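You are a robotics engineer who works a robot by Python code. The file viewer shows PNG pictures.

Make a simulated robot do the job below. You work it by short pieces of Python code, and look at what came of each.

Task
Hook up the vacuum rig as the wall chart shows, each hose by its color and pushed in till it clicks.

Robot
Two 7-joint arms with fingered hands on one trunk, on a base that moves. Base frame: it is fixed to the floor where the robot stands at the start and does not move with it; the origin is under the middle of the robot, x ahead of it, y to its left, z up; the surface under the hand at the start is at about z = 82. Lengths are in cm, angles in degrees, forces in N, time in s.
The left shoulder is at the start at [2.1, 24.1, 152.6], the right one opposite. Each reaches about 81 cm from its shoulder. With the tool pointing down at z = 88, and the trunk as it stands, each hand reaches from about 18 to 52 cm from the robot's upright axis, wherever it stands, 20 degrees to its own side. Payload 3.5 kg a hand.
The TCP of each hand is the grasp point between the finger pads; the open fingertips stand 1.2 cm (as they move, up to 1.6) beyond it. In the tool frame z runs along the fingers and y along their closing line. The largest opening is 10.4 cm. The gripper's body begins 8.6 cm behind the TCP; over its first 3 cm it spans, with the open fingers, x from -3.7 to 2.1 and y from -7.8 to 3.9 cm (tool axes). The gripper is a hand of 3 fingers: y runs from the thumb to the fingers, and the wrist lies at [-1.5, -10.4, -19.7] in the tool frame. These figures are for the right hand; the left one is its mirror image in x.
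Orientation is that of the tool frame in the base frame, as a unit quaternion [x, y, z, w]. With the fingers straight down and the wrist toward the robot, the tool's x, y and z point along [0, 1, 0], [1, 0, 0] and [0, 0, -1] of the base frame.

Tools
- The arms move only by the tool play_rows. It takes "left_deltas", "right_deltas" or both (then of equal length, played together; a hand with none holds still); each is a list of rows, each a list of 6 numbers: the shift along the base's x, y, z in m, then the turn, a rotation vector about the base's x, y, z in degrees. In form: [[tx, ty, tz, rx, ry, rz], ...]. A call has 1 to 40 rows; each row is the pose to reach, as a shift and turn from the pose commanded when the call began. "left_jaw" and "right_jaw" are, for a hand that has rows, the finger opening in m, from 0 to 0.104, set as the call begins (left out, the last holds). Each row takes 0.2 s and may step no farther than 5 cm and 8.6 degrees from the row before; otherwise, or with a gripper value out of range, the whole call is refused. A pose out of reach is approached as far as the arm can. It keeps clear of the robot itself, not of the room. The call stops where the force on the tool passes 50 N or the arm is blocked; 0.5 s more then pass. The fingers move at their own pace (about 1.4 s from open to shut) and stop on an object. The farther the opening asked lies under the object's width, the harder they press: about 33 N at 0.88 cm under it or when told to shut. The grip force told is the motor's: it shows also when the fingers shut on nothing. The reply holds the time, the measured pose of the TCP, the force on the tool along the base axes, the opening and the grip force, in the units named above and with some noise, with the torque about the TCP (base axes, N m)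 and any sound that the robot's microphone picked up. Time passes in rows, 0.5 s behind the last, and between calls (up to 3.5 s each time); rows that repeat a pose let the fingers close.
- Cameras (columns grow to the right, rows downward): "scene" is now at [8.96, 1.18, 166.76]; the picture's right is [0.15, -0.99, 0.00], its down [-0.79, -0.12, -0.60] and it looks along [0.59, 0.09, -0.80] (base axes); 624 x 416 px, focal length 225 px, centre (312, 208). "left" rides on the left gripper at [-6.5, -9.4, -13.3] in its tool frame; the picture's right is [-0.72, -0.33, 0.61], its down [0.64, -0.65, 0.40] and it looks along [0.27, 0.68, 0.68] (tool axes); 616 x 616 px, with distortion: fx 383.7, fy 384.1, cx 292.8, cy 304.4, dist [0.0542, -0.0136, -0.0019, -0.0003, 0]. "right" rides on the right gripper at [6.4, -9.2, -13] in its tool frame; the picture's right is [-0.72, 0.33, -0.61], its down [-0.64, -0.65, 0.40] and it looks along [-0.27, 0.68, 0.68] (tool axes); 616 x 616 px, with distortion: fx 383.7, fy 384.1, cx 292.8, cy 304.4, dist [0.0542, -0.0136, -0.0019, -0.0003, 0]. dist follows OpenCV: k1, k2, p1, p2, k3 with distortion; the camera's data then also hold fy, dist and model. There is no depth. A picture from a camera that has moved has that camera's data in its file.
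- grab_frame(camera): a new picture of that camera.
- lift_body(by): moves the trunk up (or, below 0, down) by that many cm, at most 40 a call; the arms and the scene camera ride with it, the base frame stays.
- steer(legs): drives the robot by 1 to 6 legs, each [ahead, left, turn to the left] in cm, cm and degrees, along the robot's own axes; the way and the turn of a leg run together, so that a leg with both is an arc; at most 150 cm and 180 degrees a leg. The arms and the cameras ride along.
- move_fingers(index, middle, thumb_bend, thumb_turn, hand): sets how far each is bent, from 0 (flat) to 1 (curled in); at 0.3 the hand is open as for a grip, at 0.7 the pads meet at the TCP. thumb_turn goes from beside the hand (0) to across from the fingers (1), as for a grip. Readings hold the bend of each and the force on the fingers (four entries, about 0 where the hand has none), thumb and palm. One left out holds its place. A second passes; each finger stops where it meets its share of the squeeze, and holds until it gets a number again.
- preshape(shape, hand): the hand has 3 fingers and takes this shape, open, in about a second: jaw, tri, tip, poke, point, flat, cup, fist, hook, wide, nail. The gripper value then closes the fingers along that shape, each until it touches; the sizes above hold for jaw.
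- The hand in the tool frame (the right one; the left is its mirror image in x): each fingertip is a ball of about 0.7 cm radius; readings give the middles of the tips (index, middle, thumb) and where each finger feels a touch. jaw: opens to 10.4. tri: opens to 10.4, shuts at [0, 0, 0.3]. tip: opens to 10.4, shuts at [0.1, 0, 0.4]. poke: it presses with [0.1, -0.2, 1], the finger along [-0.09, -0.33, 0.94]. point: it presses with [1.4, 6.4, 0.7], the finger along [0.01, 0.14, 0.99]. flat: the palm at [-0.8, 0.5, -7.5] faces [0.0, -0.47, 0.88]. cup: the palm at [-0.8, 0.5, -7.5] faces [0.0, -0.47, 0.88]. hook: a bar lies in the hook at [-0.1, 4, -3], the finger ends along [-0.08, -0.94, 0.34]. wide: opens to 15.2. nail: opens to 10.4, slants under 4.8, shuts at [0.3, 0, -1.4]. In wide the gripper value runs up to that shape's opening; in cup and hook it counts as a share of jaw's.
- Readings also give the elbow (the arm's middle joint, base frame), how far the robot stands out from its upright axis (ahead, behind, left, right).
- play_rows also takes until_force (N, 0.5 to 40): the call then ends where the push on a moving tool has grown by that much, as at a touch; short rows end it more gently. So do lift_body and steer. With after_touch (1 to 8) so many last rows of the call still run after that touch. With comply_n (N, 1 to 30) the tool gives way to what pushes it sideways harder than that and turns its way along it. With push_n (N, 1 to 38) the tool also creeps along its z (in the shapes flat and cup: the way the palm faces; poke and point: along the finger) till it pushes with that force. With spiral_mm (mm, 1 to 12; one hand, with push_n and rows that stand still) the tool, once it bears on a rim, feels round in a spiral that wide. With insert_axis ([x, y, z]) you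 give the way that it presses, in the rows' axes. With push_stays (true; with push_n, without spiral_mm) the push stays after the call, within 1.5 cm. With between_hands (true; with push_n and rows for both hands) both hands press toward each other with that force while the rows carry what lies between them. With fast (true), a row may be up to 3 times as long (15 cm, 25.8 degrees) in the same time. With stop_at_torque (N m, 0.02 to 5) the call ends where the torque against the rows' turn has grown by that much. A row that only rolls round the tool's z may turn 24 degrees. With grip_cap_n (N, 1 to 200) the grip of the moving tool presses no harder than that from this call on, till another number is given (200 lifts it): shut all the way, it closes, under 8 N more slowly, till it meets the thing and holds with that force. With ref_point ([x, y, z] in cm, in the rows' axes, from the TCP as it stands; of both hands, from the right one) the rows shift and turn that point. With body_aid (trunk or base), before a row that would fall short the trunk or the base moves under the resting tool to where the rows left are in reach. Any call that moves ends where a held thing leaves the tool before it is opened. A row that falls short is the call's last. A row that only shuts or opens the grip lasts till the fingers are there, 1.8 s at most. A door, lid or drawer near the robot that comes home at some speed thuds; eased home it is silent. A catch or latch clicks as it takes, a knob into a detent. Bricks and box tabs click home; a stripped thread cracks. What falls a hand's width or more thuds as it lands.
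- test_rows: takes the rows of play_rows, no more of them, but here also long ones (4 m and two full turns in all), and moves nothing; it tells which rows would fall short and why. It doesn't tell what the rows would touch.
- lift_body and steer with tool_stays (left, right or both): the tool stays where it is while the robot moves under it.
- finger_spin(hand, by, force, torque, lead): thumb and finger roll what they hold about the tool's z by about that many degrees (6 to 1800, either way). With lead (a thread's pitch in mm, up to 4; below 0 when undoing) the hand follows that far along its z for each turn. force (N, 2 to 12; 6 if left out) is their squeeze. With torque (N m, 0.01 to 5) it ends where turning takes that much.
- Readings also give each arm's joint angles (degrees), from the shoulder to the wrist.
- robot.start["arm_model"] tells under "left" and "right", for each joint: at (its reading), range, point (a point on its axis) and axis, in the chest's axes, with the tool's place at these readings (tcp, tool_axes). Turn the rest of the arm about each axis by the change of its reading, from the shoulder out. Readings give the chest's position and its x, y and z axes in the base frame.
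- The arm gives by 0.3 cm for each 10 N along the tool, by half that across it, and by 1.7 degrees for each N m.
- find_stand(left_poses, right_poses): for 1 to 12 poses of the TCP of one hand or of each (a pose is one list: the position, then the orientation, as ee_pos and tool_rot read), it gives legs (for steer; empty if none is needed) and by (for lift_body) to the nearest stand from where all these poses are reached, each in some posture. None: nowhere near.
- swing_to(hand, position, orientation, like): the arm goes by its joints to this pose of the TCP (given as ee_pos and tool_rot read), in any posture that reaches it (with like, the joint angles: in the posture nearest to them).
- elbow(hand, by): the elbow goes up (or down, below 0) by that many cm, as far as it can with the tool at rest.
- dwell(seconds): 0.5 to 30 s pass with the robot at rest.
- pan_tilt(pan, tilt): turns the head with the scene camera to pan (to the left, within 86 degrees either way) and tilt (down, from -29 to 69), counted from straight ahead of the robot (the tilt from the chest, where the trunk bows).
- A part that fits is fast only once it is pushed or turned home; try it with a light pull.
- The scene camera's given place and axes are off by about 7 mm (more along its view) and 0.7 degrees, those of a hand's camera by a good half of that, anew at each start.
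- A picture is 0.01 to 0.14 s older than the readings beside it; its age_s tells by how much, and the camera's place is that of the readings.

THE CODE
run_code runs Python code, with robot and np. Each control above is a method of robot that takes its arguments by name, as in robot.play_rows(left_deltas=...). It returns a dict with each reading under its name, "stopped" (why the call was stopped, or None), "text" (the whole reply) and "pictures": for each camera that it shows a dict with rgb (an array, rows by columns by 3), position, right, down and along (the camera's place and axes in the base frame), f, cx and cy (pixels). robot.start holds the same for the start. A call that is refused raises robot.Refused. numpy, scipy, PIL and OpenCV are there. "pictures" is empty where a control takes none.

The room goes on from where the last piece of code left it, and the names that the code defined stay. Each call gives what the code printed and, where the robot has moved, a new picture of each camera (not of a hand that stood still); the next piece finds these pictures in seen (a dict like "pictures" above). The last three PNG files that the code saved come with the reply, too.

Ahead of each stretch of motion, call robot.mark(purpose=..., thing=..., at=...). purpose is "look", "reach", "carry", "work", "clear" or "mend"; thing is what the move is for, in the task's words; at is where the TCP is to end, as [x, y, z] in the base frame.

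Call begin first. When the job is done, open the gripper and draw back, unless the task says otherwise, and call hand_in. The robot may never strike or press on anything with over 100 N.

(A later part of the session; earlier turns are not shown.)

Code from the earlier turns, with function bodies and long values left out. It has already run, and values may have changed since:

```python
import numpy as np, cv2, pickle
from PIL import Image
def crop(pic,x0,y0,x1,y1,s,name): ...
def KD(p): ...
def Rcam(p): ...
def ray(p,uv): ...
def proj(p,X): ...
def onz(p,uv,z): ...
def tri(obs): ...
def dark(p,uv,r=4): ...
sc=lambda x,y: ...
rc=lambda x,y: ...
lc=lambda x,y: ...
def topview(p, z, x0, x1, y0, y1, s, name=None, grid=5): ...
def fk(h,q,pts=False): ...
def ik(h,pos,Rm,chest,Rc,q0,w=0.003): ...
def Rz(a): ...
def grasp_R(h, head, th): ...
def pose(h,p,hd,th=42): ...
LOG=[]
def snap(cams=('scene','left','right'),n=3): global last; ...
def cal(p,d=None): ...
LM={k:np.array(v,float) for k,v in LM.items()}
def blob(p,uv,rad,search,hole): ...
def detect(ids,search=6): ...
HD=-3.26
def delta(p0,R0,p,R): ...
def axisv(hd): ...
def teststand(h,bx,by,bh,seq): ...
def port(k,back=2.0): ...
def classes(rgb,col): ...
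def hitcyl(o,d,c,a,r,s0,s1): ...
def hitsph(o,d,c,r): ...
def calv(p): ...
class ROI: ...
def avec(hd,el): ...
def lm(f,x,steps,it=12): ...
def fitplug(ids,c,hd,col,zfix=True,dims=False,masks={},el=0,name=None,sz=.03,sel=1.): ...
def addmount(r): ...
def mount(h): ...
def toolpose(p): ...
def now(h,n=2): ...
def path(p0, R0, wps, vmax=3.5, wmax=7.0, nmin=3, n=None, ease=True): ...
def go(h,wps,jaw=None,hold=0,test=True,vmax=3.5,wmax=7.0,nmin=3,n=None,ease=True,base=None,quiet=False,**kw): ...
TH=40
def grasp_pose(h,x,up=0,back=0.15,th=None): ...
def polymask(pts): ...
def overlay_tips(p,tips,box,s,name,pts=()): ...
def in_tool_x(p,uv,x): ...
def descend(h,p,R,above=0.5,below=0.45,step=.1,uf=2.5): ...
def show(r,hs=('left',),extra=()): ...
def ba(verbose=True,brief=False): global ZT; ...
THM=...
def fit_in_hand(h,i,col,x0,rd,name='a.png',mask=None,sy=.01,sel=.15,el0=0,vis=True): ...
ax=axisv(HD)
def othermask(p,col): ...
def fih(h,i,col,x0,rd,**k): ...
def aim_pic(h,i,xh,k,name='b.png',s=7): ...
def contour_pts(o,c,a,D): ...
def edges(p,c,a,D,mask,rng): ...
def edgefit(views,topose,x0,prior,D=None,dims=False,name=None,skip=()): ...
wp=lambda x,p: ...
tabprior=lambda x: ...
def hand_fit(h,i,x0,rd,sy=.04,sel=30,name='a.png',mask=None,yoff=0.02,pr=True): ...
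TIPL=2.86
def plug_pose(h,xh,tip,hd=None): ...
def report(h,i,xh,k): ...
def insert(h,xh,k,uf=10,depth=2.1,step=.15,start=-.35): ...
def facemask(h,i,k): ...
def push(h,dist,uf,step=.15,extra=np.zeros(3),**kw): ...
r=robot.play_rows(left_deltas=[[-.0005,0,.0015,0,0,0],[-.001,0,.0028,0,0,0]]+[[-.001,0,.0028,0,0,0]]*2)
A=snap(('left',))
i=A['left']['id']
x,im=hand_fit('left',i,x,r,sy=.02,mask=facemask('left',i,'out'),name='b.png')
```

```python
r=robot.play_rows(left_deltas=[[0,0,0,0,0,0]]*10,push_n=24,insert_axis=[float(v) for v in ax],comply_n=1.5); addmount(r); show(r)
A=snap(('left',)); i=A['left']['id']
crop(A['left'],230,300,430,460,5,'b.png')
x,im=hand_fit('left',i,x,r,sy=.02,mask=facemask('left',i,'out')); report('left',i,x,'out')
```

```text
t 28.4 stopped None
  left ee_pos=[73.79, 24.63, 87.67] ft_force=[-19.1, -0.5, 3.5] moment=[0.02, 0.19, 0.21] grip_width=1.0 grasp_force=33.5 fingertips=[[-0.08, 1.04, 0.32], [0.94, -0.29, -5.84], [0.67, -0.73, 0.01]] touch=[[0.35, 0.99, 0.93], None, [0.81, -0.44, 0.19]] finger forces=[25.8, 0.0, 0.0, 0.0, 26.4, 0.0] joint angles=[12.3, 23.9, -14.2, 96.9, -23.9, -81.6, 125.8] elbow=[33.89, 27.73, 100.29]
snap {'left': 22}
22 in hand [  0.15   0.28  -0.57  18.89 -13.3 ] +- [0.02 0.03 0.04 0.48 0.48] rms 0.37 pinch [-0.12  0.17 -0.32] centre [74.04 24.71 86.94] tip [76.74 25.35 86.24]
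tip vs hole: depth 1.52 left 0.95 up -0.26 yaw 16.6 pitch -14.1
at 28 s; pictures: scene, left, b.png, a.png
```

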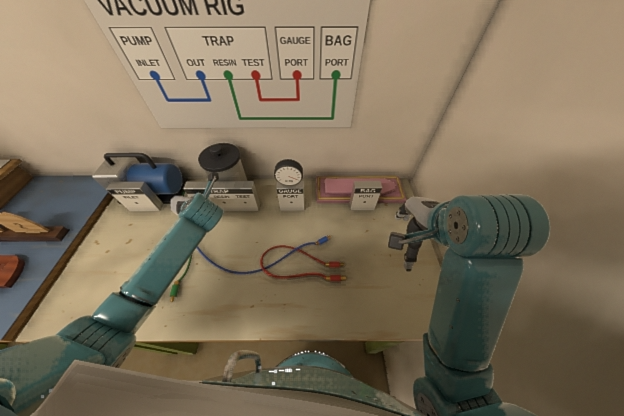

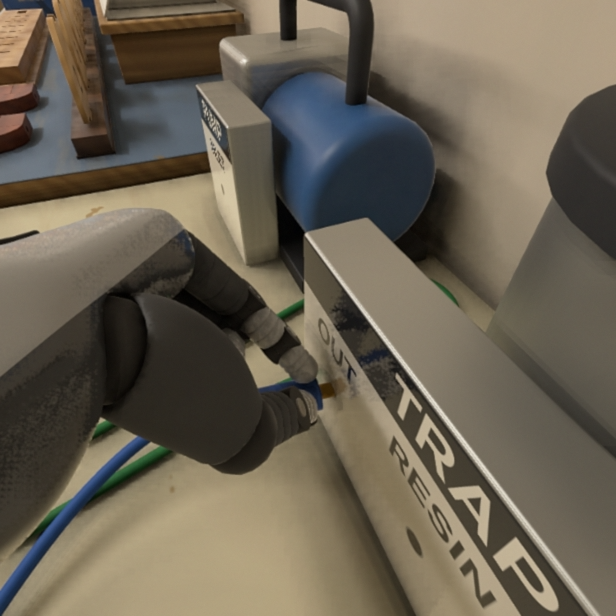

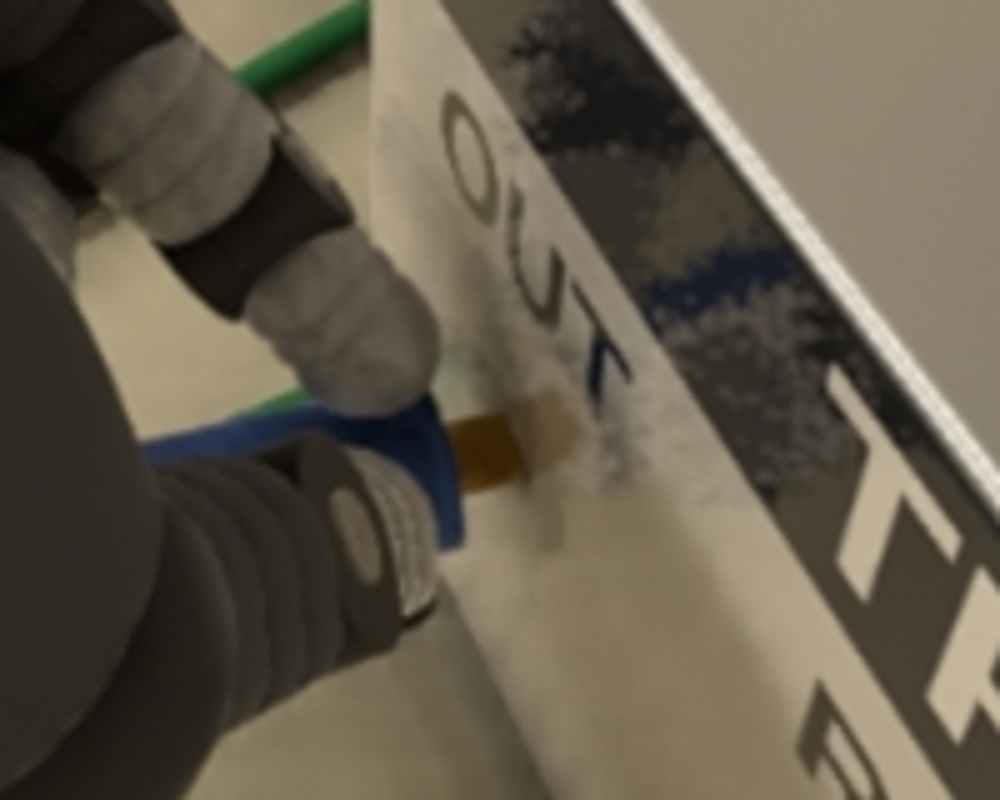

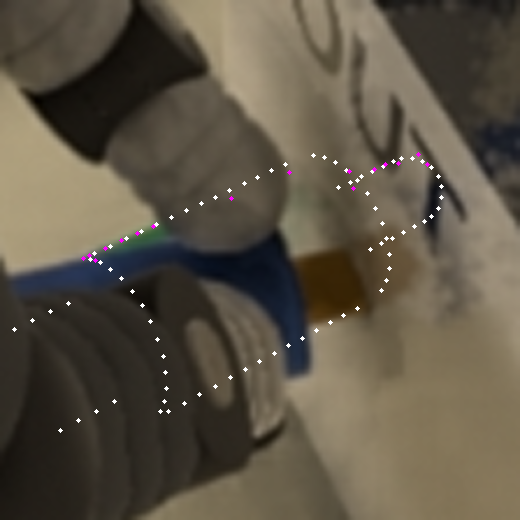

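```python
print(r['text'])
lat=np.cross([0,0,1],ax); upv=np.array([0,0,1.])
def port_pose(k):
    def tp(x,p):
        a=avec(HD+x[3],x[4]); return LM[k]+x[1]*lat+x[2]*upv+a*(x[0]-TIPL),a
    return tp
def port_fit(i,k,x0,mask,so=.03,name=None):
    x,sd,im,rms=edgefit([(LOG[i],mask)],port_pose(k),x0,lambda x:[x[1]/so,x[2]/so,x[3]/30,x[4]/30],skip=(2,),name=name)
    print(i,'depth,left,up,yaw,pitch',x,'+-',sd,'rms %.2f'%rms,'centre',port_pose(k)(x,None)[0]); return x,im
ims=[]
for i,x0 in ((19,[.46,0,0,0,0]),(20,[.6,0,0,-2,0]),(21,[.55,0,0,-2,-2]),(22,[.6,0,0,0,-8])):
    m=facemask('left',i,'out')
    if i==22: m=np.maximum(m,polymask([(280,340),(320,350),(320,378),(305,385),(290,380)]))
    x,im=port_fit(i,'out',x0,m); ims.append(im)
Image.fromarray(np.vstack([np.hstack(ims[:2]),np.hstack(ims[2:])])).save('a.png')
g=(np.clip(LOG[22]['rgb'][340:440,250:360]/255.*1.6,0,1)**.7*255).astype(np.uint8)
Image.fromarray(cv2.resize(g,None,fx=9,fy=9,interpolation=cv2.INTER_CUBIC)).save('b.png')
```

```text
time: 28.4
left_ee_pos: [73.79, 24.63, 87.67]
left_tool_rot: [0.046, 0.941, -0.016, 0.334]
left_ft_force: [-19.1, -0.5, 3.5]
left_mean force: [-18.0, 0.32, 4.29]
left_moment: [0.02, 0.19, 0.21]
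left_grip_width: 1.0
left_grasp_force: 33.5
left_shape: tip
left_bend: [0.69, 1.0, 0.66, 1.0]
left_finger forces: [25.8, 0.0, 0.0, 0.0, 26.4, 0.0]
left_fingertips: [[-0.08, 1.04, 0.32], [0.94, -0.29, -5.84], [0.67, -0.73, 0.01]]
left_touch: [[0.35, 0.99, 0.93], -, [0.81, -0.44, 0.19]]
left_joint angles: [12.3, 23.9, -14.2, 96.9, -23.9, -81.6, 125.8]
left_elbow: [33.89, 27.73, 100.29]
right_ee_pos: [50.53, -26.9, 101.04]
right_tool_rot: [0.777, 0.63, -0.014, -0.017]
right_ft_force: [0.1, 0.2, 0.2]
right_mean force: [0.05, 0.21, -0.06]
right_moment: [0.02, -0.01, 0.02]
right_grip_width: 10.36
right_grasp_force: 0.0
right_shape: jaw
right_bend: [0.3, 0.3, 0.3, 0.97]
right_finger forces: [0.0, 0.1, 0.1, 0.1, 0.0, 0.0]
right_fingertips: [[0.64, 5.83, 0.37], [-1.12, 5.92, 0.36], [0.0, -5.83, 0.22]]
right_joint angles: [14.9, -6.8, -17.0, 136.9, -14.2, -114.8, 7.1]
right_elbow: [24.22, -26.8, 98.81]
left joints allow a turn about the tool's z of: [110.0, -210.0]
trunk travel left (down, up): [-37.3, 38.1]
robot x, y, heading: [15.77, -4.8, -11.9]
stands out: [51.9, 24.0, 44.8, 30.0]
chest position: [18.19, -5.56, 127.78]
chest axes: [[0.9756, -0.2063, -0.0747], [0.2069, 0.9784, 0.0005], [0.073, -0.016, 0.9972]]
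head pan, tilt: [8.7, 53.3]
19 depth,left,up,yaw,pitch [ 0.51  0.05  0.   -4.7   4.61] +- [0.02 0.02 0.02 0.87 1.24] rms 0.38 centre [72.86 24.87 86.31]
20 depth,left,up,yaw,pitch [ 0.58 -0.02 -0.04 -3.09 -1.19] +- [0.03 0.02 0.03 1.04 1.49] rms 0.44 centre [72.9  24.72 86.51]
21 depth,left,up,yaw,pitch [ 0.66  0.02 -0.01 -5.2   5.  ] +- [0.01 0.02 0.02 0.67 1.04] rms 0.32 centre [73.   24.84 86.3 ]
22 depth,left,up,yaw,pitch [  1.06   0.     0.   -14.23  10.57] +- [0.01 0.03 0.03 0.8  1.  ] rms 0.32 centre [73.48 25.03 86.17]
at 28 s; pictures: a.png, b.png
```

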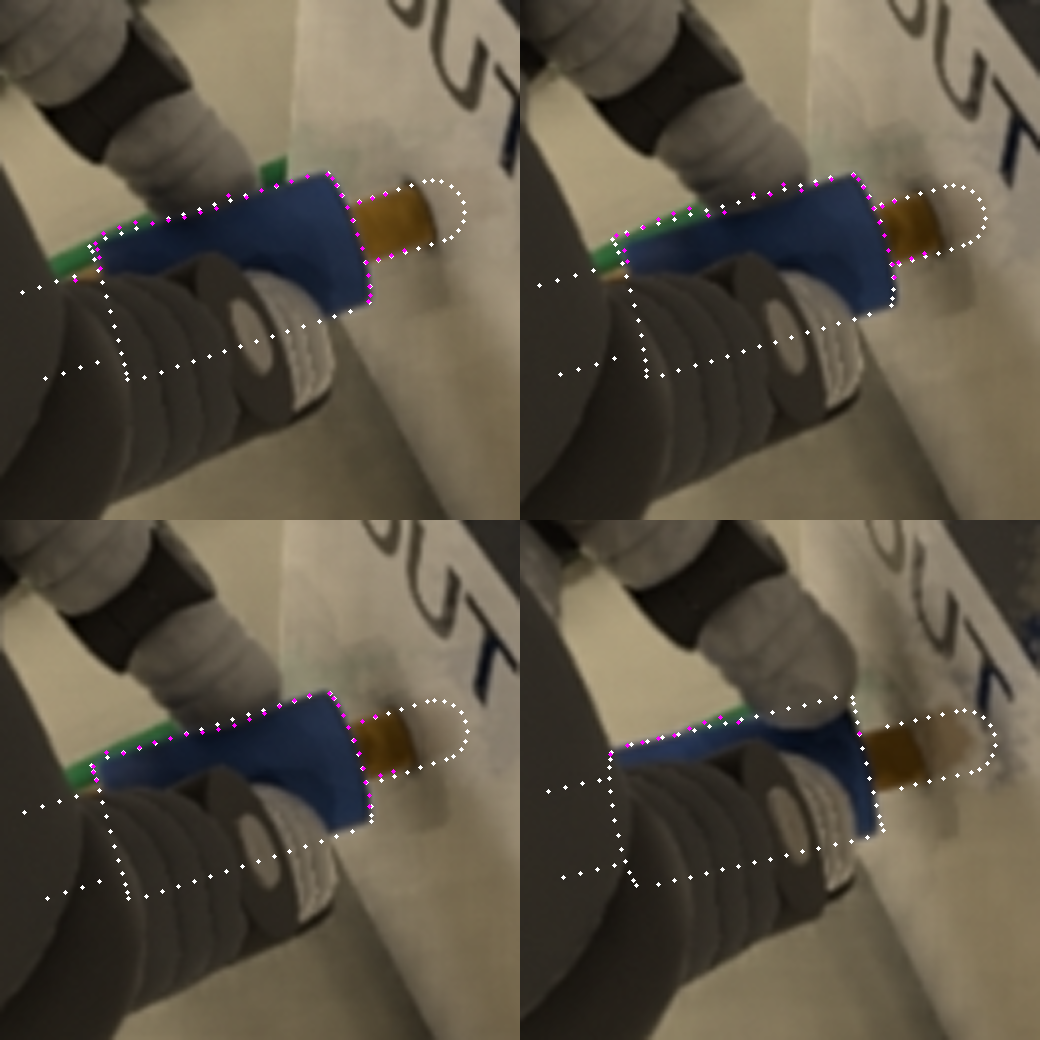

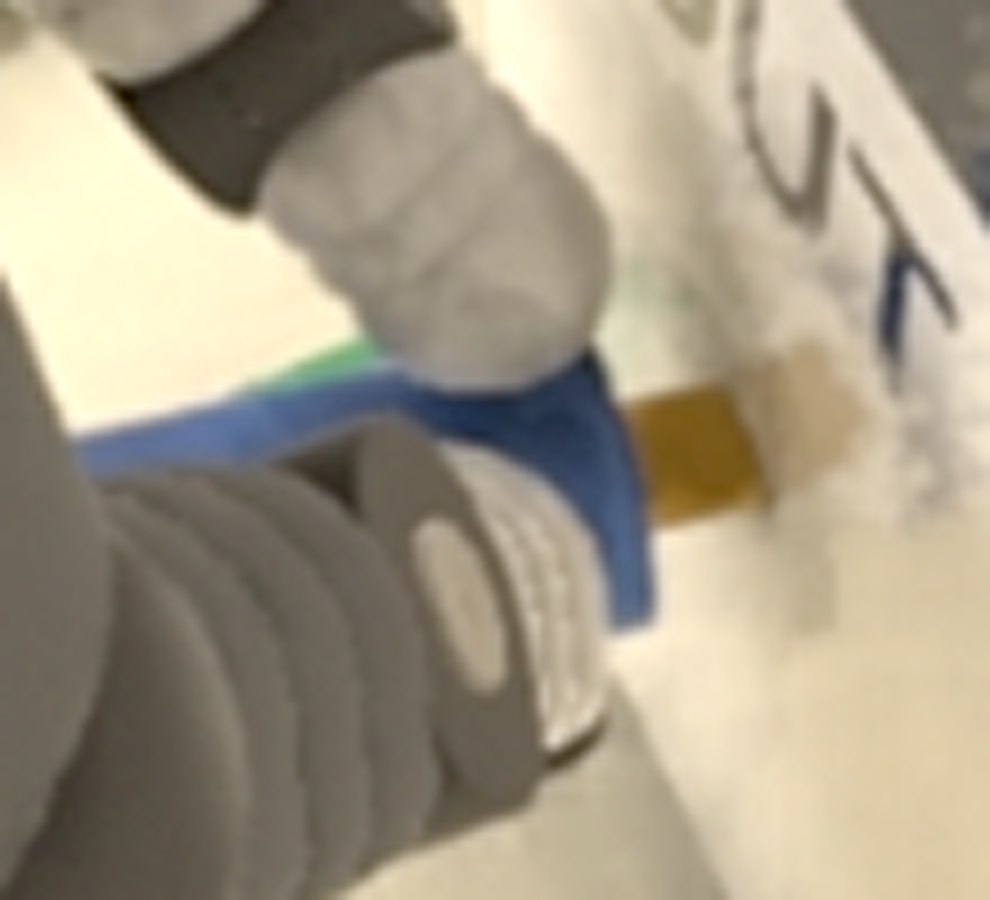

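```python
def wrench(r,h,k):
    F=np.array(r.get(h+'_mean force') or r[h+'_ft_force']); M=np.array(r[h+'_moment']); d=(np.array(r[h+'_ee_pos'])-(LM[k]+.2*ax))/100
    Mh=M+np.cross(d,F); print('  F along,left,up',np.array([F@ax,F@lat,F[2]]),' M at hole (roll,pitch,yaw)',np.array([Mh@ax,Mh@lat,Mh[2]]))
robot.mark(purpose='mend',thing='blue hose',at=[73.3,24.6,87.4])
r=robot.play_rows(left_deltas=[[-.003,-.0005,-.0005,0,0,0],[-.0055,-.001,-.001,0,0,0],[-.0055,-.001,-.001,0,0,0]]); show(r); wrench(r,'left','out')
A=snap(('left',)); crop(A['left'],230,300,430,460,5,'a.png')
```

```text
t 29.2 stopped stopped in row 3 (left hand): the held thing left the tool; the commanded pose is now the measured one
  left ee_pos=[74.07, 24.42, 87.91] ft_force=[-7.3, -1.2, 4.1] moment=[-0.03, 0.04, -0.02] grip_width=0.21 grasp_force=5.1 fingertips=[[-0.18, -0.04, 0.32], [0.89, -0.46, -4.72], [0.47, -0.95, 0.17]] touch=[[-0.38, 0.02, 0.78], None, None] finger forces=[13.4, 0.1, 0.0, 0.1, 0.1, 0.1] joint angles=[12.2, 23.8, -14.1, 97.5, -24.0, -81.3, 125.8] elbow=[33.95, 27.68, 100.55]
  F along,left,up [-7.22 -1.61  4.1 ]  M at hole (roll,pitch,yaw) [-0.02 -0.01 -0.01]
snap {'left': 23}
at 29 s; pictures: scene, left, a.png
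```

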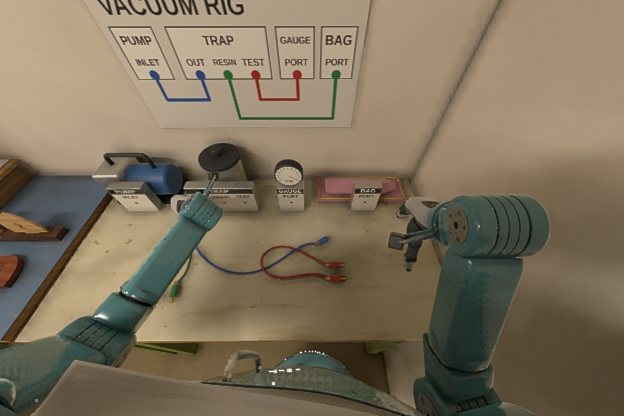

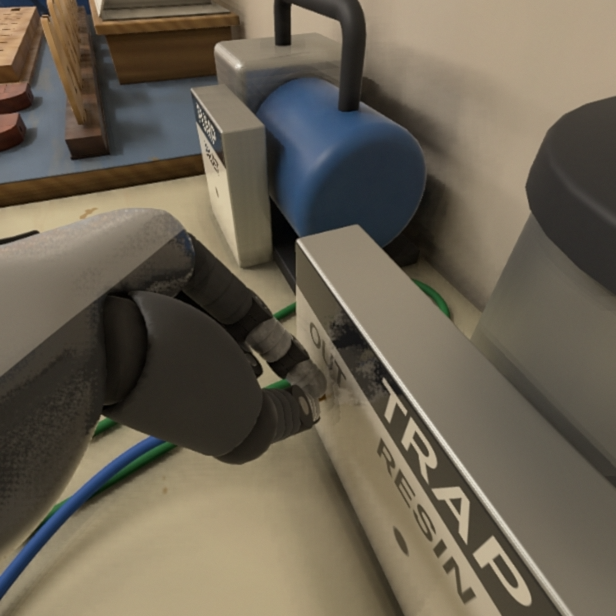

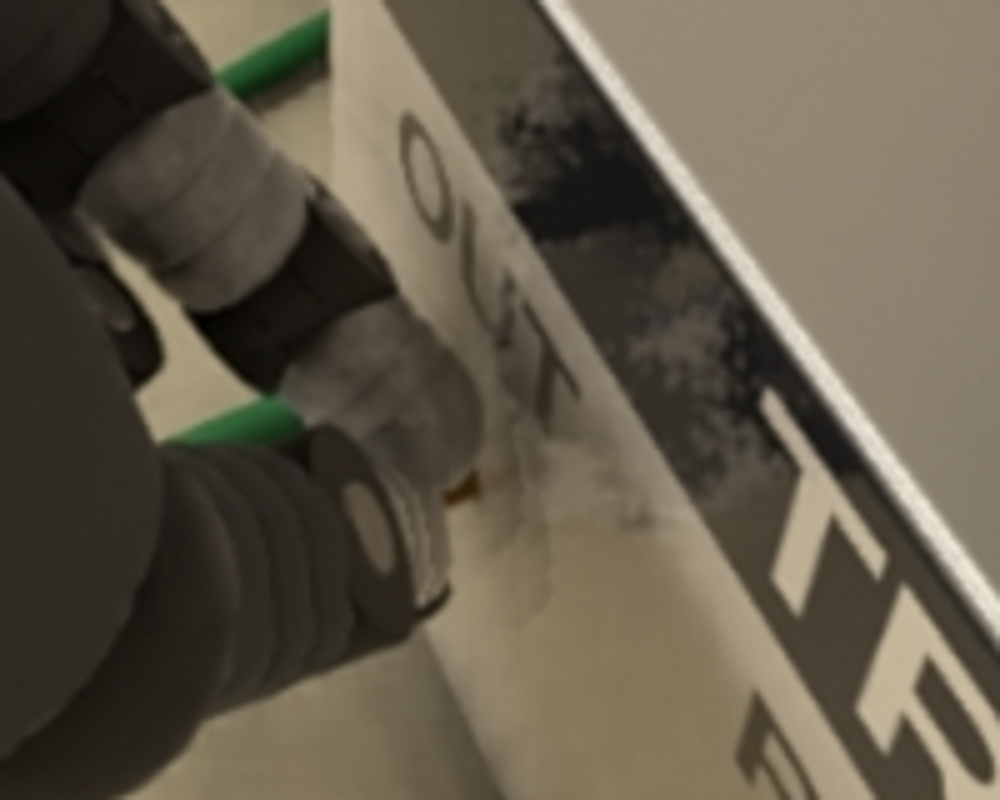

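```python
robot.mark(purpose='mend',thing='blue hose',at=[72.0,24.7,88.4])
r=robot.play_rows(left_deltas=[[-.004,0,.004,0,0,0],[-.012,.001,.006,0,0,0],[-.02,.002,.006,0,0,0]],left_jaw=0.028); addmount(r); show(r); wrench(r,'left','out')
A=snap(); i=A['left']['id']; crop(A['left'],240,310,440,470,5,'a.png')
crop(A['scene'],150,150,270,270,7,'b.png')
```

```text
t 30.3 stopped None
  left ee_pos=[72.35, 24.56, 88.45] ft_force=[-0.3, 0.2, 0.3] moment=[-0.01, -0.03, -0.02] grip_width=2.84 grasp_force=0.2 fingertips=[[-0.06, 2.04, 0.37], [0.89, -0.46, -4.72], [0.08, -2.25, 0.29]] touch=None finger forces=[0.0, 0.0, 0.0, 0.1, 0.0, 0.0] joint angles=[8.7, 24.4, -13.1, 102.7, -24.3, -83.2, 125.5] elbow=[32.6, 28.26, 100.17]
  F along,left,up [-0.31  0.18  0.3 ]  M at hole (roll,pitch,yaw) [-0.01 -0.03 -0.03]
snap {'scene': 24, 'left': 25, 'right': 26}
at 30 s; pictures: scene, left, a.png, b.png
```

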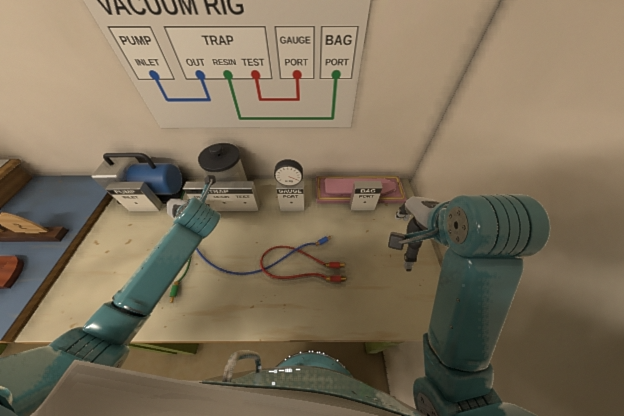

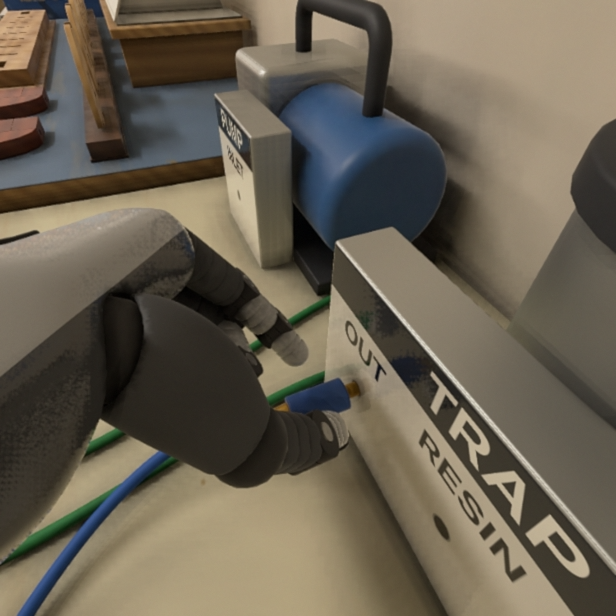

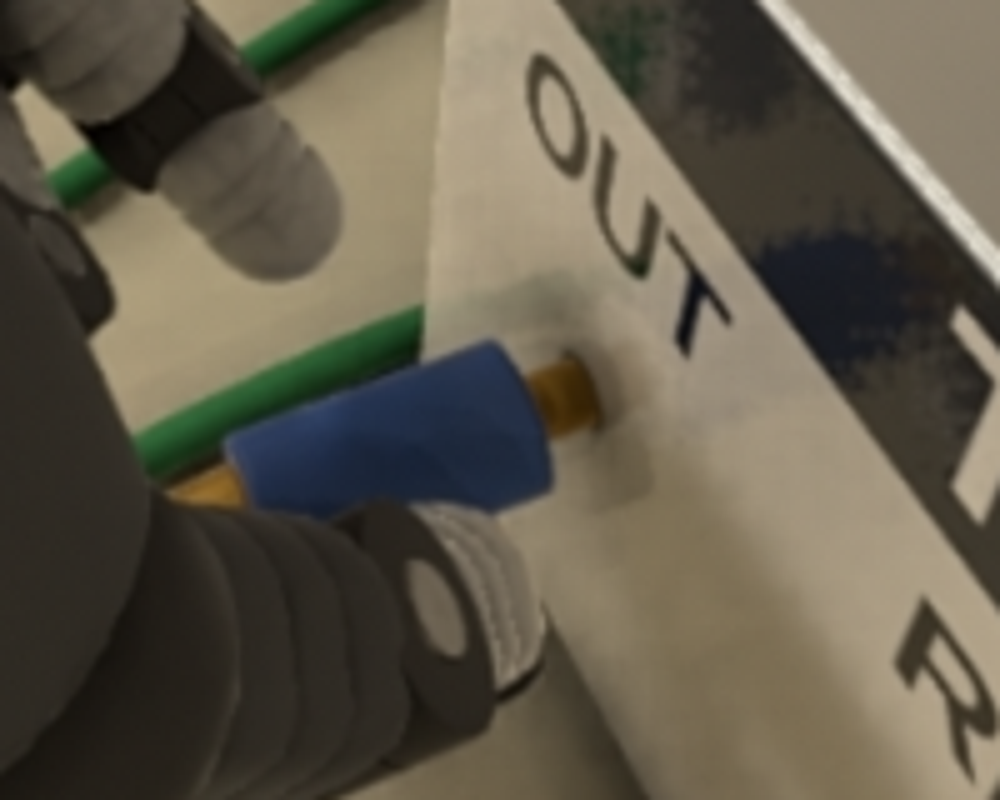

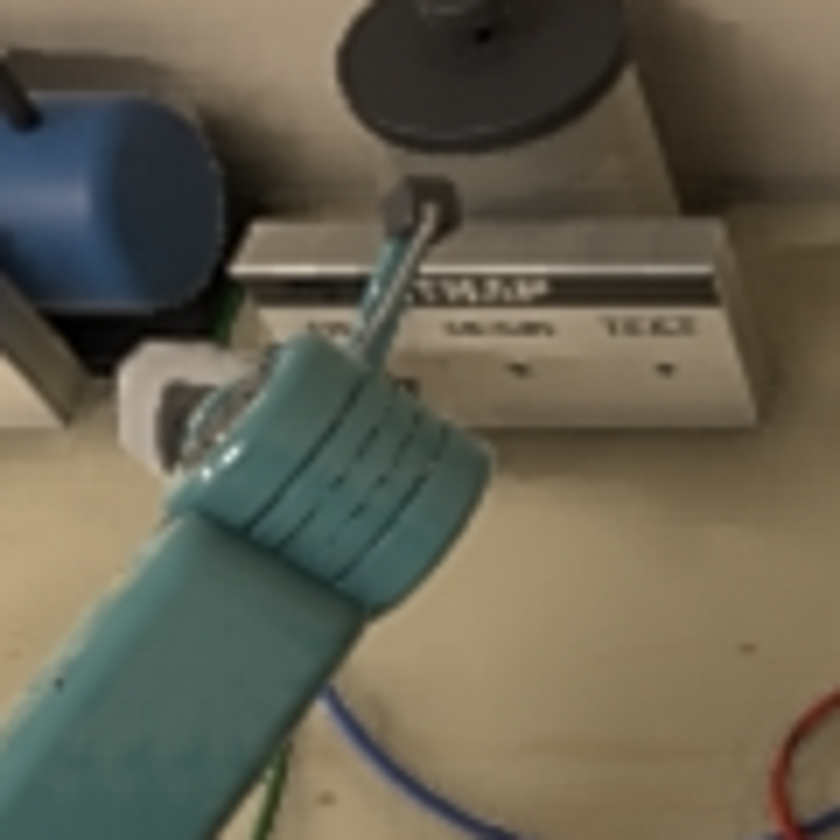

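```python
detect([25],5); ba([25],brief=['out'])
mo=polymask([(200,380),(268,405),(275,411),(308,413),(316,409),(338,411),(346,420),(350,440),(320,470),(200,490)])
def facemask(i,k,m0):
    pc=calv(LOG[i])
    pts=proj(pc,[LM[k]+s*ax+.55*(np.cos(w)*lat+np.sin(w)*upv) for s in(0.1,2.5) for w in np.linspace(0,6.28,16)])
    m=np.zeros((616,616),np.uint8); cv2.fillConvexPoly(m,cv2.convexHull(pts.astype(np.int32)),1); return np.maximum(m,m0)
x,im=port_fit(25,'out',[.65,0,0,0,3],facemask(25,'out',mo),name='a.png')
x,im=port_fit(25,'out',[.65,0,0,0,0],facemask(25,'out',mo),so=.015)
x,im=port_fit(25,'out',[.65,0,0,-3,8],facemask(25,'out',mo),so=.1)
```

```text
out [75.15 24.46 86.5 ] +- [0.04 0.04 0.04] 8
25 left 1 med 0.17 [ 0.04  0.03 -0.03  0.03 -0.03  0.01] {} ['resin']
25 depth,left,up,yaw,pitch [ 0.7   0.01  0.03 -0.28  2.3 ] +- [0.02 0.01 0.02 0.67 1.01] rms 0.23 centre [73.   24.61 86.44]
25 depth,left,up,yaw,pitch [ 0.71  0.01  0.01 -0.53  2.3 ] +- [0.02 0.01 0.01 0.66 1.01] rms 0.24 centre [73.01 24.62 86.43]
25 depth,left,up,yaw,pitch [ 0.67 -0.02  0.09  0.16  1.82] +- [0.03 0.03 0.05 0.69 1.05] rms 0.23 centre [72.96 24.56 86.52]
at 30 s; pictures: a.png
```

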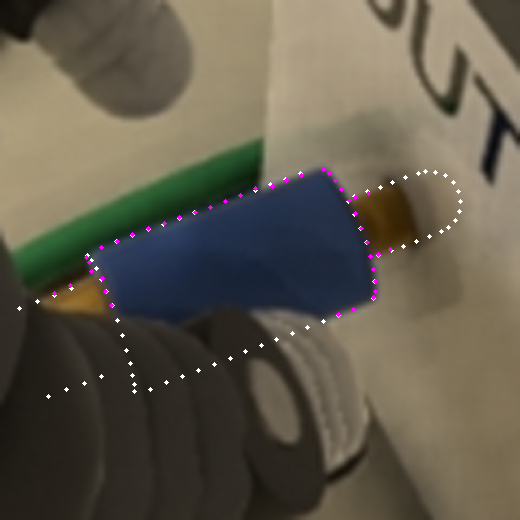

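```python
R=grasp_R('left',HD,TH); c=np.array([73.0,24.61,86.45])
p=c-2.05*ax-R@np.array([0,-0.02,0.36])+[0,0,-.03]
robot.mark(purpose='mend',thing='blue hose',at=list(p))
t0,R0=now('left')
r=go('left',[(p+[.1,0,.7],R),(p,R)],vmax=.9,hold=1)
r=robot.play_rows(left_deltas=[[0,0,0,0,0,0]],left_jaw=0.0,grip_cap_n=9); addmount(r); show(r); wrench(r,'left','out')
A=snap(('left',)); i=A['left']['id']; crop(A['left'],240,310,440,470,5,'a.png')
```

```text
6 rows
t 31.7 stopped None
  left ee_pos=[70.78, 24.94, 86.57] ft_force=[-0.3, 0.0, -1.3] moment=[0.01, 0.0, -0.03] grip_width=2.9 grasp_force=0.1 fingertips=[[-0.06, 2.04, 0.37], [0.89, -0.46, -4.72], [0.08, -2.25, 0.29]] touch=None finger forces=[0.0, 0.0, 0.0, 0.1, 0.1, 0.0] joint angles=[6.4, 22.9, -13.0, 101.5, -27.2, -82.6, 128.7] elbow=[31.07, 27.52, 99.95]
t 33.6 stopped None
  left ee_pos=[70.76, 24.93, 86.62] ft_force=[-0.9, 0.4, 0.6] moment=[0.02, 0.02, 0.03] grip_width=0.56 grasp_force=4.1 fingertips=[[-0.03, 0.87, 0.45], [0.8, -0.39, -5.08], [0.0, -1.2, 0.29]] touch=[[-0.11, 0.38, 0.59], None, [0.06, -0.58, 0.54]] finger forces=[3.6, 0.1, 0.0, 0.0, 3.8, 0.0] joint angles=[6.4, 22.9, -13.0, 101.6, -27.2, -82.7, 128.7] elbow=[31.07, 27.52, 99.95]
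  F along,left,up [-0.19 -0.15  0.21]  M at hole (roll,pitch,yaw) [0.02 0.03 0.04]
snap {'left': 27}
at 34 s; pictures: scene, left, a.png
```

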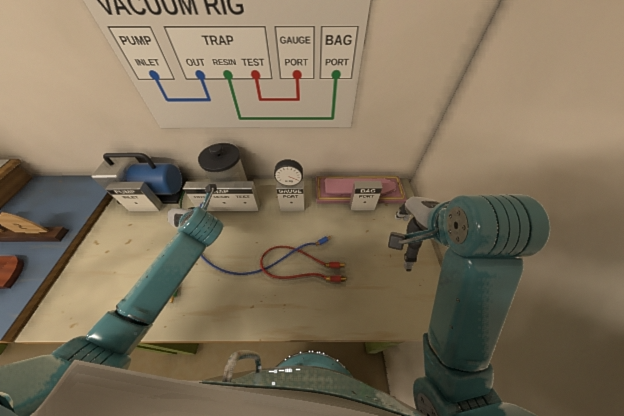

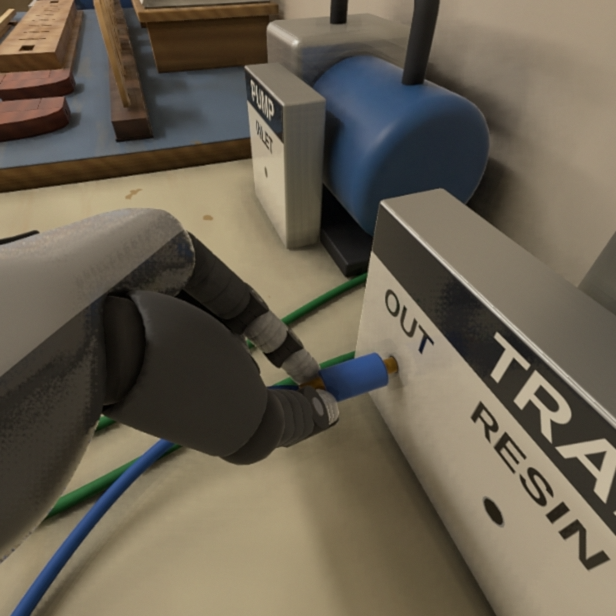

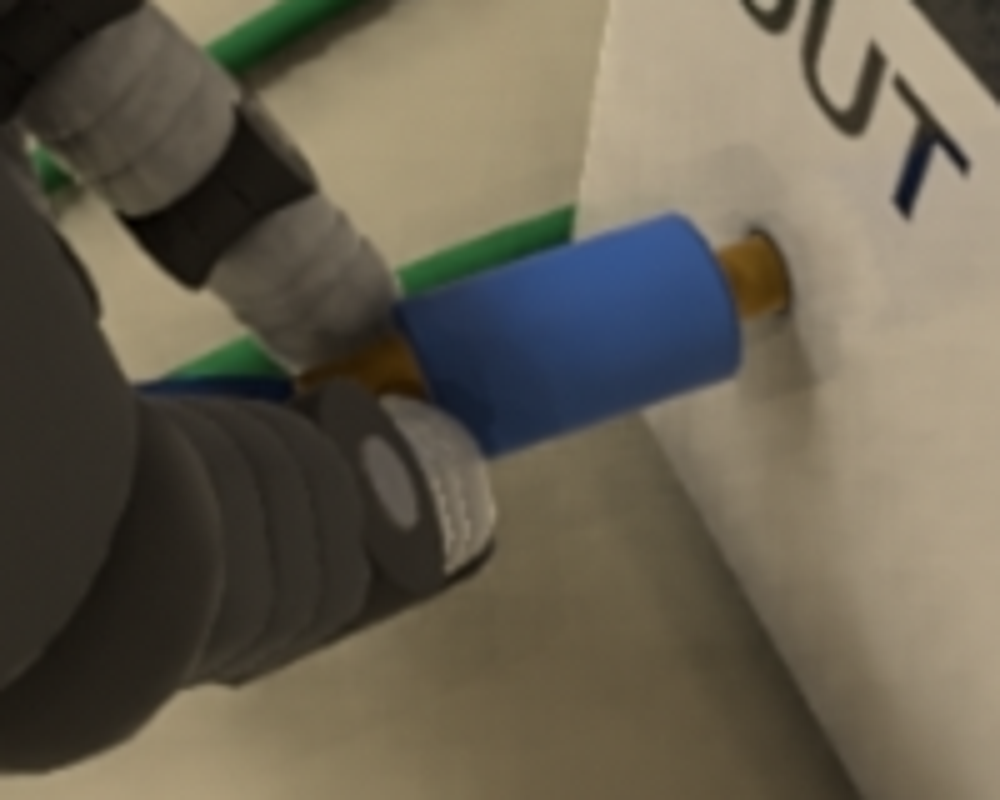

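```python
def nudge(h,al,le=0,up=0,n=4,hold=2,k='out',rot=(0,0,0),**kw):
    d=(al*ax+le*lat+up*upv)/100
    rows=[[*(d*(j+1)/n).tolist(),*[float(v)*(j+1)/n for v in rot]] for j in range(n)]; rows+=[rows[-1]]*hold
    r=robot.play_rows(**{h+'_deltas':rows},**kw); addmount(r); show(r,(h,)); wrench(r,h,k); return r
THF={'left':polymask([(200,380),(266,385),(285,345),(318,345),(322,378),(318,388),(330,392),(338,400),(341,412),(338,425),(320,440),(200,490)])}
def look_port(h,k,x0,name='a.png'):
    A=snap((h,)); i=A[h]['id']
    x,im=port_fit(i,k,x0,facemask(i,k,THF[h]),so=.02)
    c=proj(calv(A[h]),LM[k]-2*ax).astype(int); cr=cv2.resize(A[h]['rgb'][c[1]-65:c[1]+65,c[0]-80:c[0]+80],None,fx=4,fy=4,interpolation=cv2.INTER_CUBIC)
    Image.fromarray(np.hstack([im,cr])).save(name); return x
robot.mark(purpose='work',thing='blue hose',at=[71.6,24.8,86.7])
r=nudge('left',.7,-.1,.03)
x=look_port('left','out',[.9,0,0,0,0])
```

```text
t 35.1 stopped None
  left ee_pos=[71.08, 24.89, 86.62] ft_force=[-11.0, 1.5, 0.9] moment=[-0.02, 0.06, 0.06] grip_width=0.71 grasp_force=5.3 fingertips=[[-0.08, 0.96, 0.34], [0.84, -0.39, -5.67], [0.12, -1.02, 0.31]] touch=[[-0.32, 0.69, 0.65], None, [-0.01, -0.5, 0.43]] finger forces=[9.5, 0.1, 0.0, 0.1, 6.2, 0.0] joint angles=[7.2, 22.6, -13.0, 100.7, -27.1, -82.9, 128.3] elbow=[31.64, 27.09, 99.9]
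  F along,left,up [-11.22   0.06   0.41]  M at hole (roll,pitch,yaw) [-0.02  0.06  0.08]
snap {'left': 28}
28 depth,left,up,yaw,pitch [ 0.78  0.12  0.07 -3.74  1.75] +- [0.02 0.02 0.02 0.89 1.32] rms 0.50 centre [73.09 24.84 86.51]
at 35 s; pictures: scene, a.png
```

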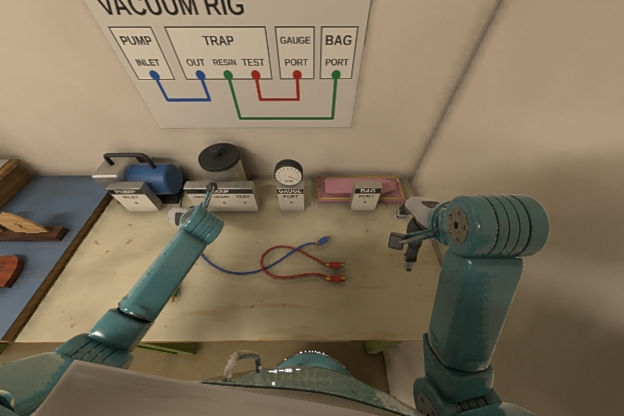

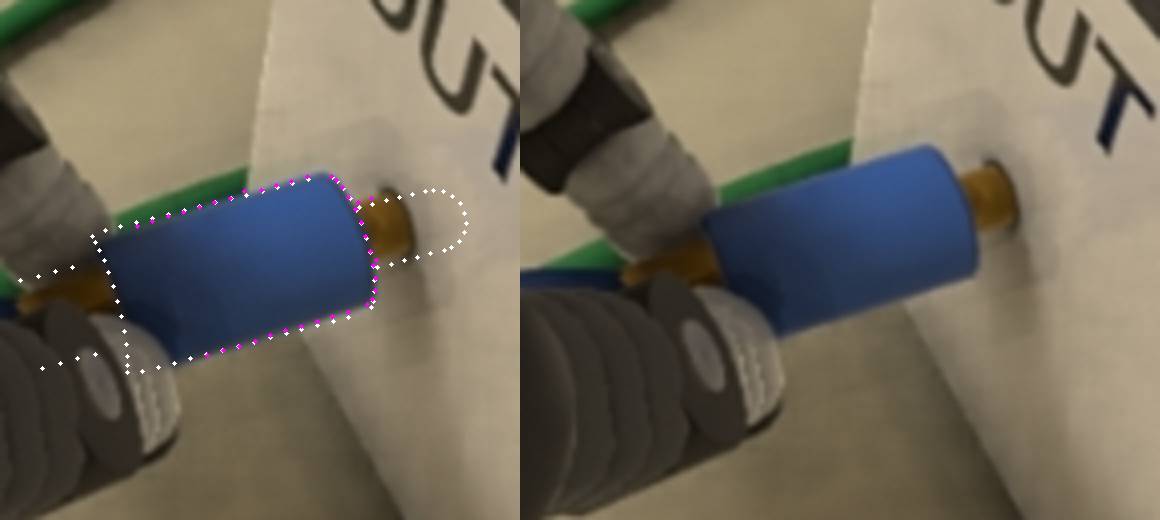

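```python
r=nudge('left',.45,-.32,.1,n=4,hold=3)
x=look_port('left','out',[.9,0,0,0,0])
```

```text
t 36.6 stopped None
  left ee_pos=[71.22, 24.69, 86.79] ft_force=[-14.3, 3.1, 2.0] moment=[0.03, 0.04, 0.09] grip_width=0.75 grasp_force=5.0 fingertips=[[-0.05, 1.09, 0.4], [0.78, -0.29, -5.55], [0.15, -1.01, 0.15]] touch=[[-0.27, 0.77, 0.59], None, [0.07, -0.48, 0.39]] finger forces=[13.9, 0.1, 0.1, 0.0, 5.1, 0.0] joint angles=[8.4, 22.9, -14.3, 99.9, -27.0, -83.9, 129.2] elbow=[32.13, 27.78, 99.79]
  F along,left,up [-14.84   2.19   1.52]  M at hole (roll,pitch,yaw) [ 0.02  0.06 -0.  ]
snap {'left': 29}
29 depth,left,up,yaw,pitch [ 1.05  0.01 -0.   -0.3   1.27] +- [0.02 0.01 0.02 1.1  1.66] rms 0.16 centre [73.34 24.59 86.46]
at 37 s; pictures: scene, a.png
```

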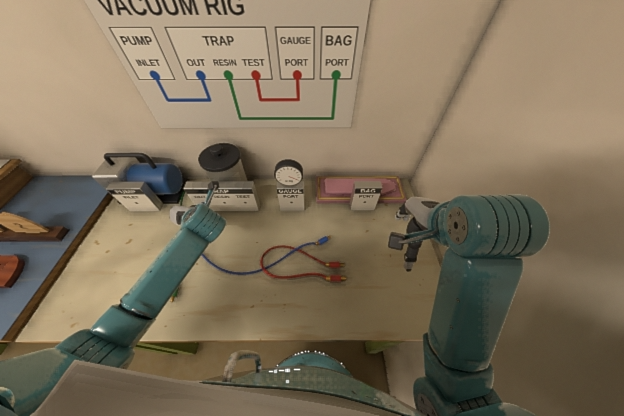

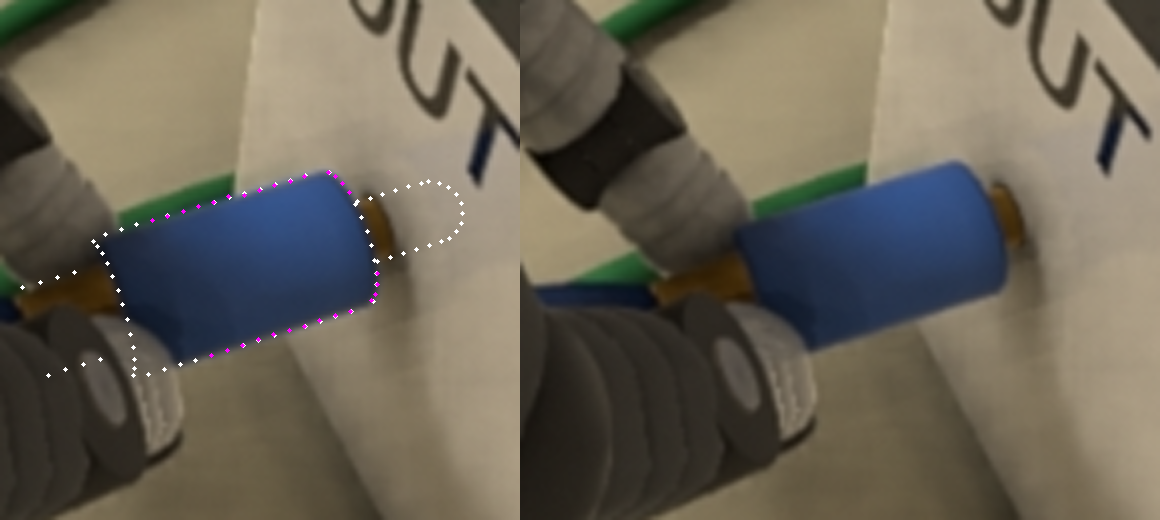

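```python
r=nudge('left',.7,-.08,.07,n=4,hold=2)
x=look_port('left','out',[1.35,0,0,0,0])
```

```text
t 37.9 stopped None
  left ee_pos=[71.72, 24.6, 86.95] ft_force=[-18.6, 3.8, 2.0] moment=[0.02, 0.03, 0.15] grip_width=0.76 grasp_force=5.5 fingertips=[[-0.05, 1.09, 0.4], [0.78, -0.29, -5.55], [0.15, -1.01, 0.15]] touch=[[-0.3, 0.81, 0.63], None, [-0.05, -0.47, 0.46]] finger forces=[16.5, 0.0, 0.1, 0.0, 5.8, 0.1] joint angles=[9.5, 22.6, -14.3, 99.0, -27.0, -83.9, 128.8] elbow=[32.63, 27.02, 100.0]
  > heard: snap
  F along,left,up [-18.6    2.68   2.17]  M at hole (roll,pitch,yaw) [0.   0.03 0.04]
snap {'left': 30}
30 depth,left,up,yaw,pitch [ 1.42  0.04  0.02 -3.33  4.11] +- [0.02 0.01 0.02 1.73 2.6 ] rms 0.25 centre [73.72 24.67 86.42]
at 38 s; pictures: scene, left, a.png
```

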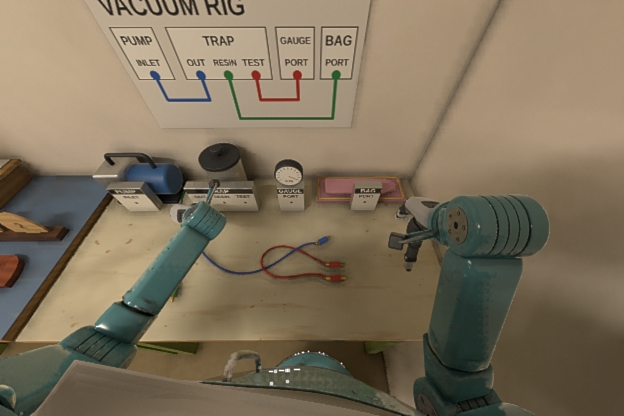

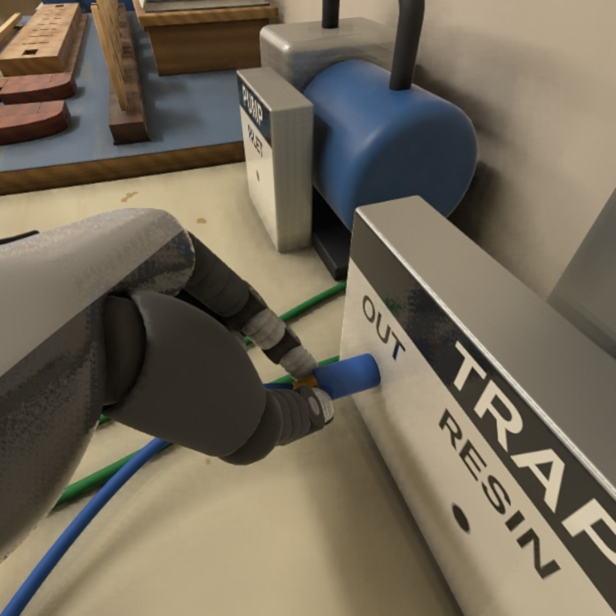

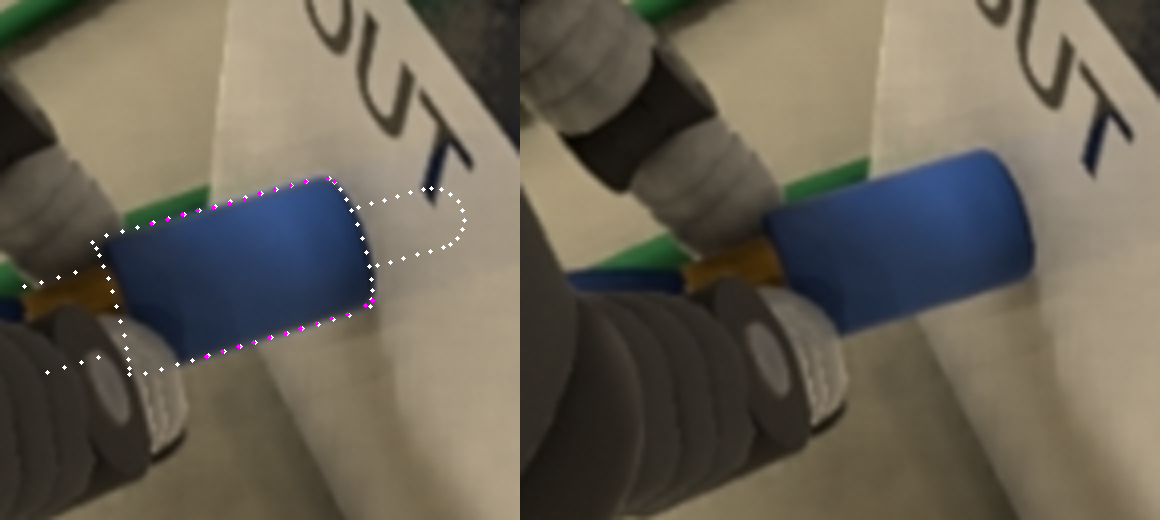

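```python
robot.mark(purpose='work',thing='blue hose',at=[71.3,24.7,86.7])
r=nudge('left',-1.25,.35,-.15,n=4,hold=2)
x=look_port('left','out',[1.42,0,0,0,0])
```

```text
t 39.4 stopped None
  left ee_pos=[71.4, 24.79, 86.79] ft_force=[2.6, -0.3, 2.2] moment=[0.01, 0.05, 0.0] grip_width=0.53 grasp_force=8.8 fingertips=[[-0.09, 0.89, 0.41], [0.92, -0.23, -5.72], [0.02, -1.12, 0.32]] touch=[[-0.12, 0.47, 0.57], None, [0.08, -0.46, 0.39]] finger forces=[8.0, 0.1, 0.1, 0.0, 8.3, 0.1] joint angles=[7.8, 23.0, -13.8, 100.4, -27.1, -82.9, 129.2] elbow=[31.95, 27.47, 100.02]
  F along,left,up [ 2.05 -0.01  1.78]  M at hole (roll,pitch,yaw) [ 0.01  0.13 -0.  ]
snap {'left': 31}
31 depth,left,up,yaw,pitch [ 1.39  0.01 -0.01 -0.47  1.32] +- [0.02 0.01 0.02 0.48 0.64] rms 0.22 centre [73.68 24.57 86.46]
at 39 s; pictures: scene, left, a.png
```

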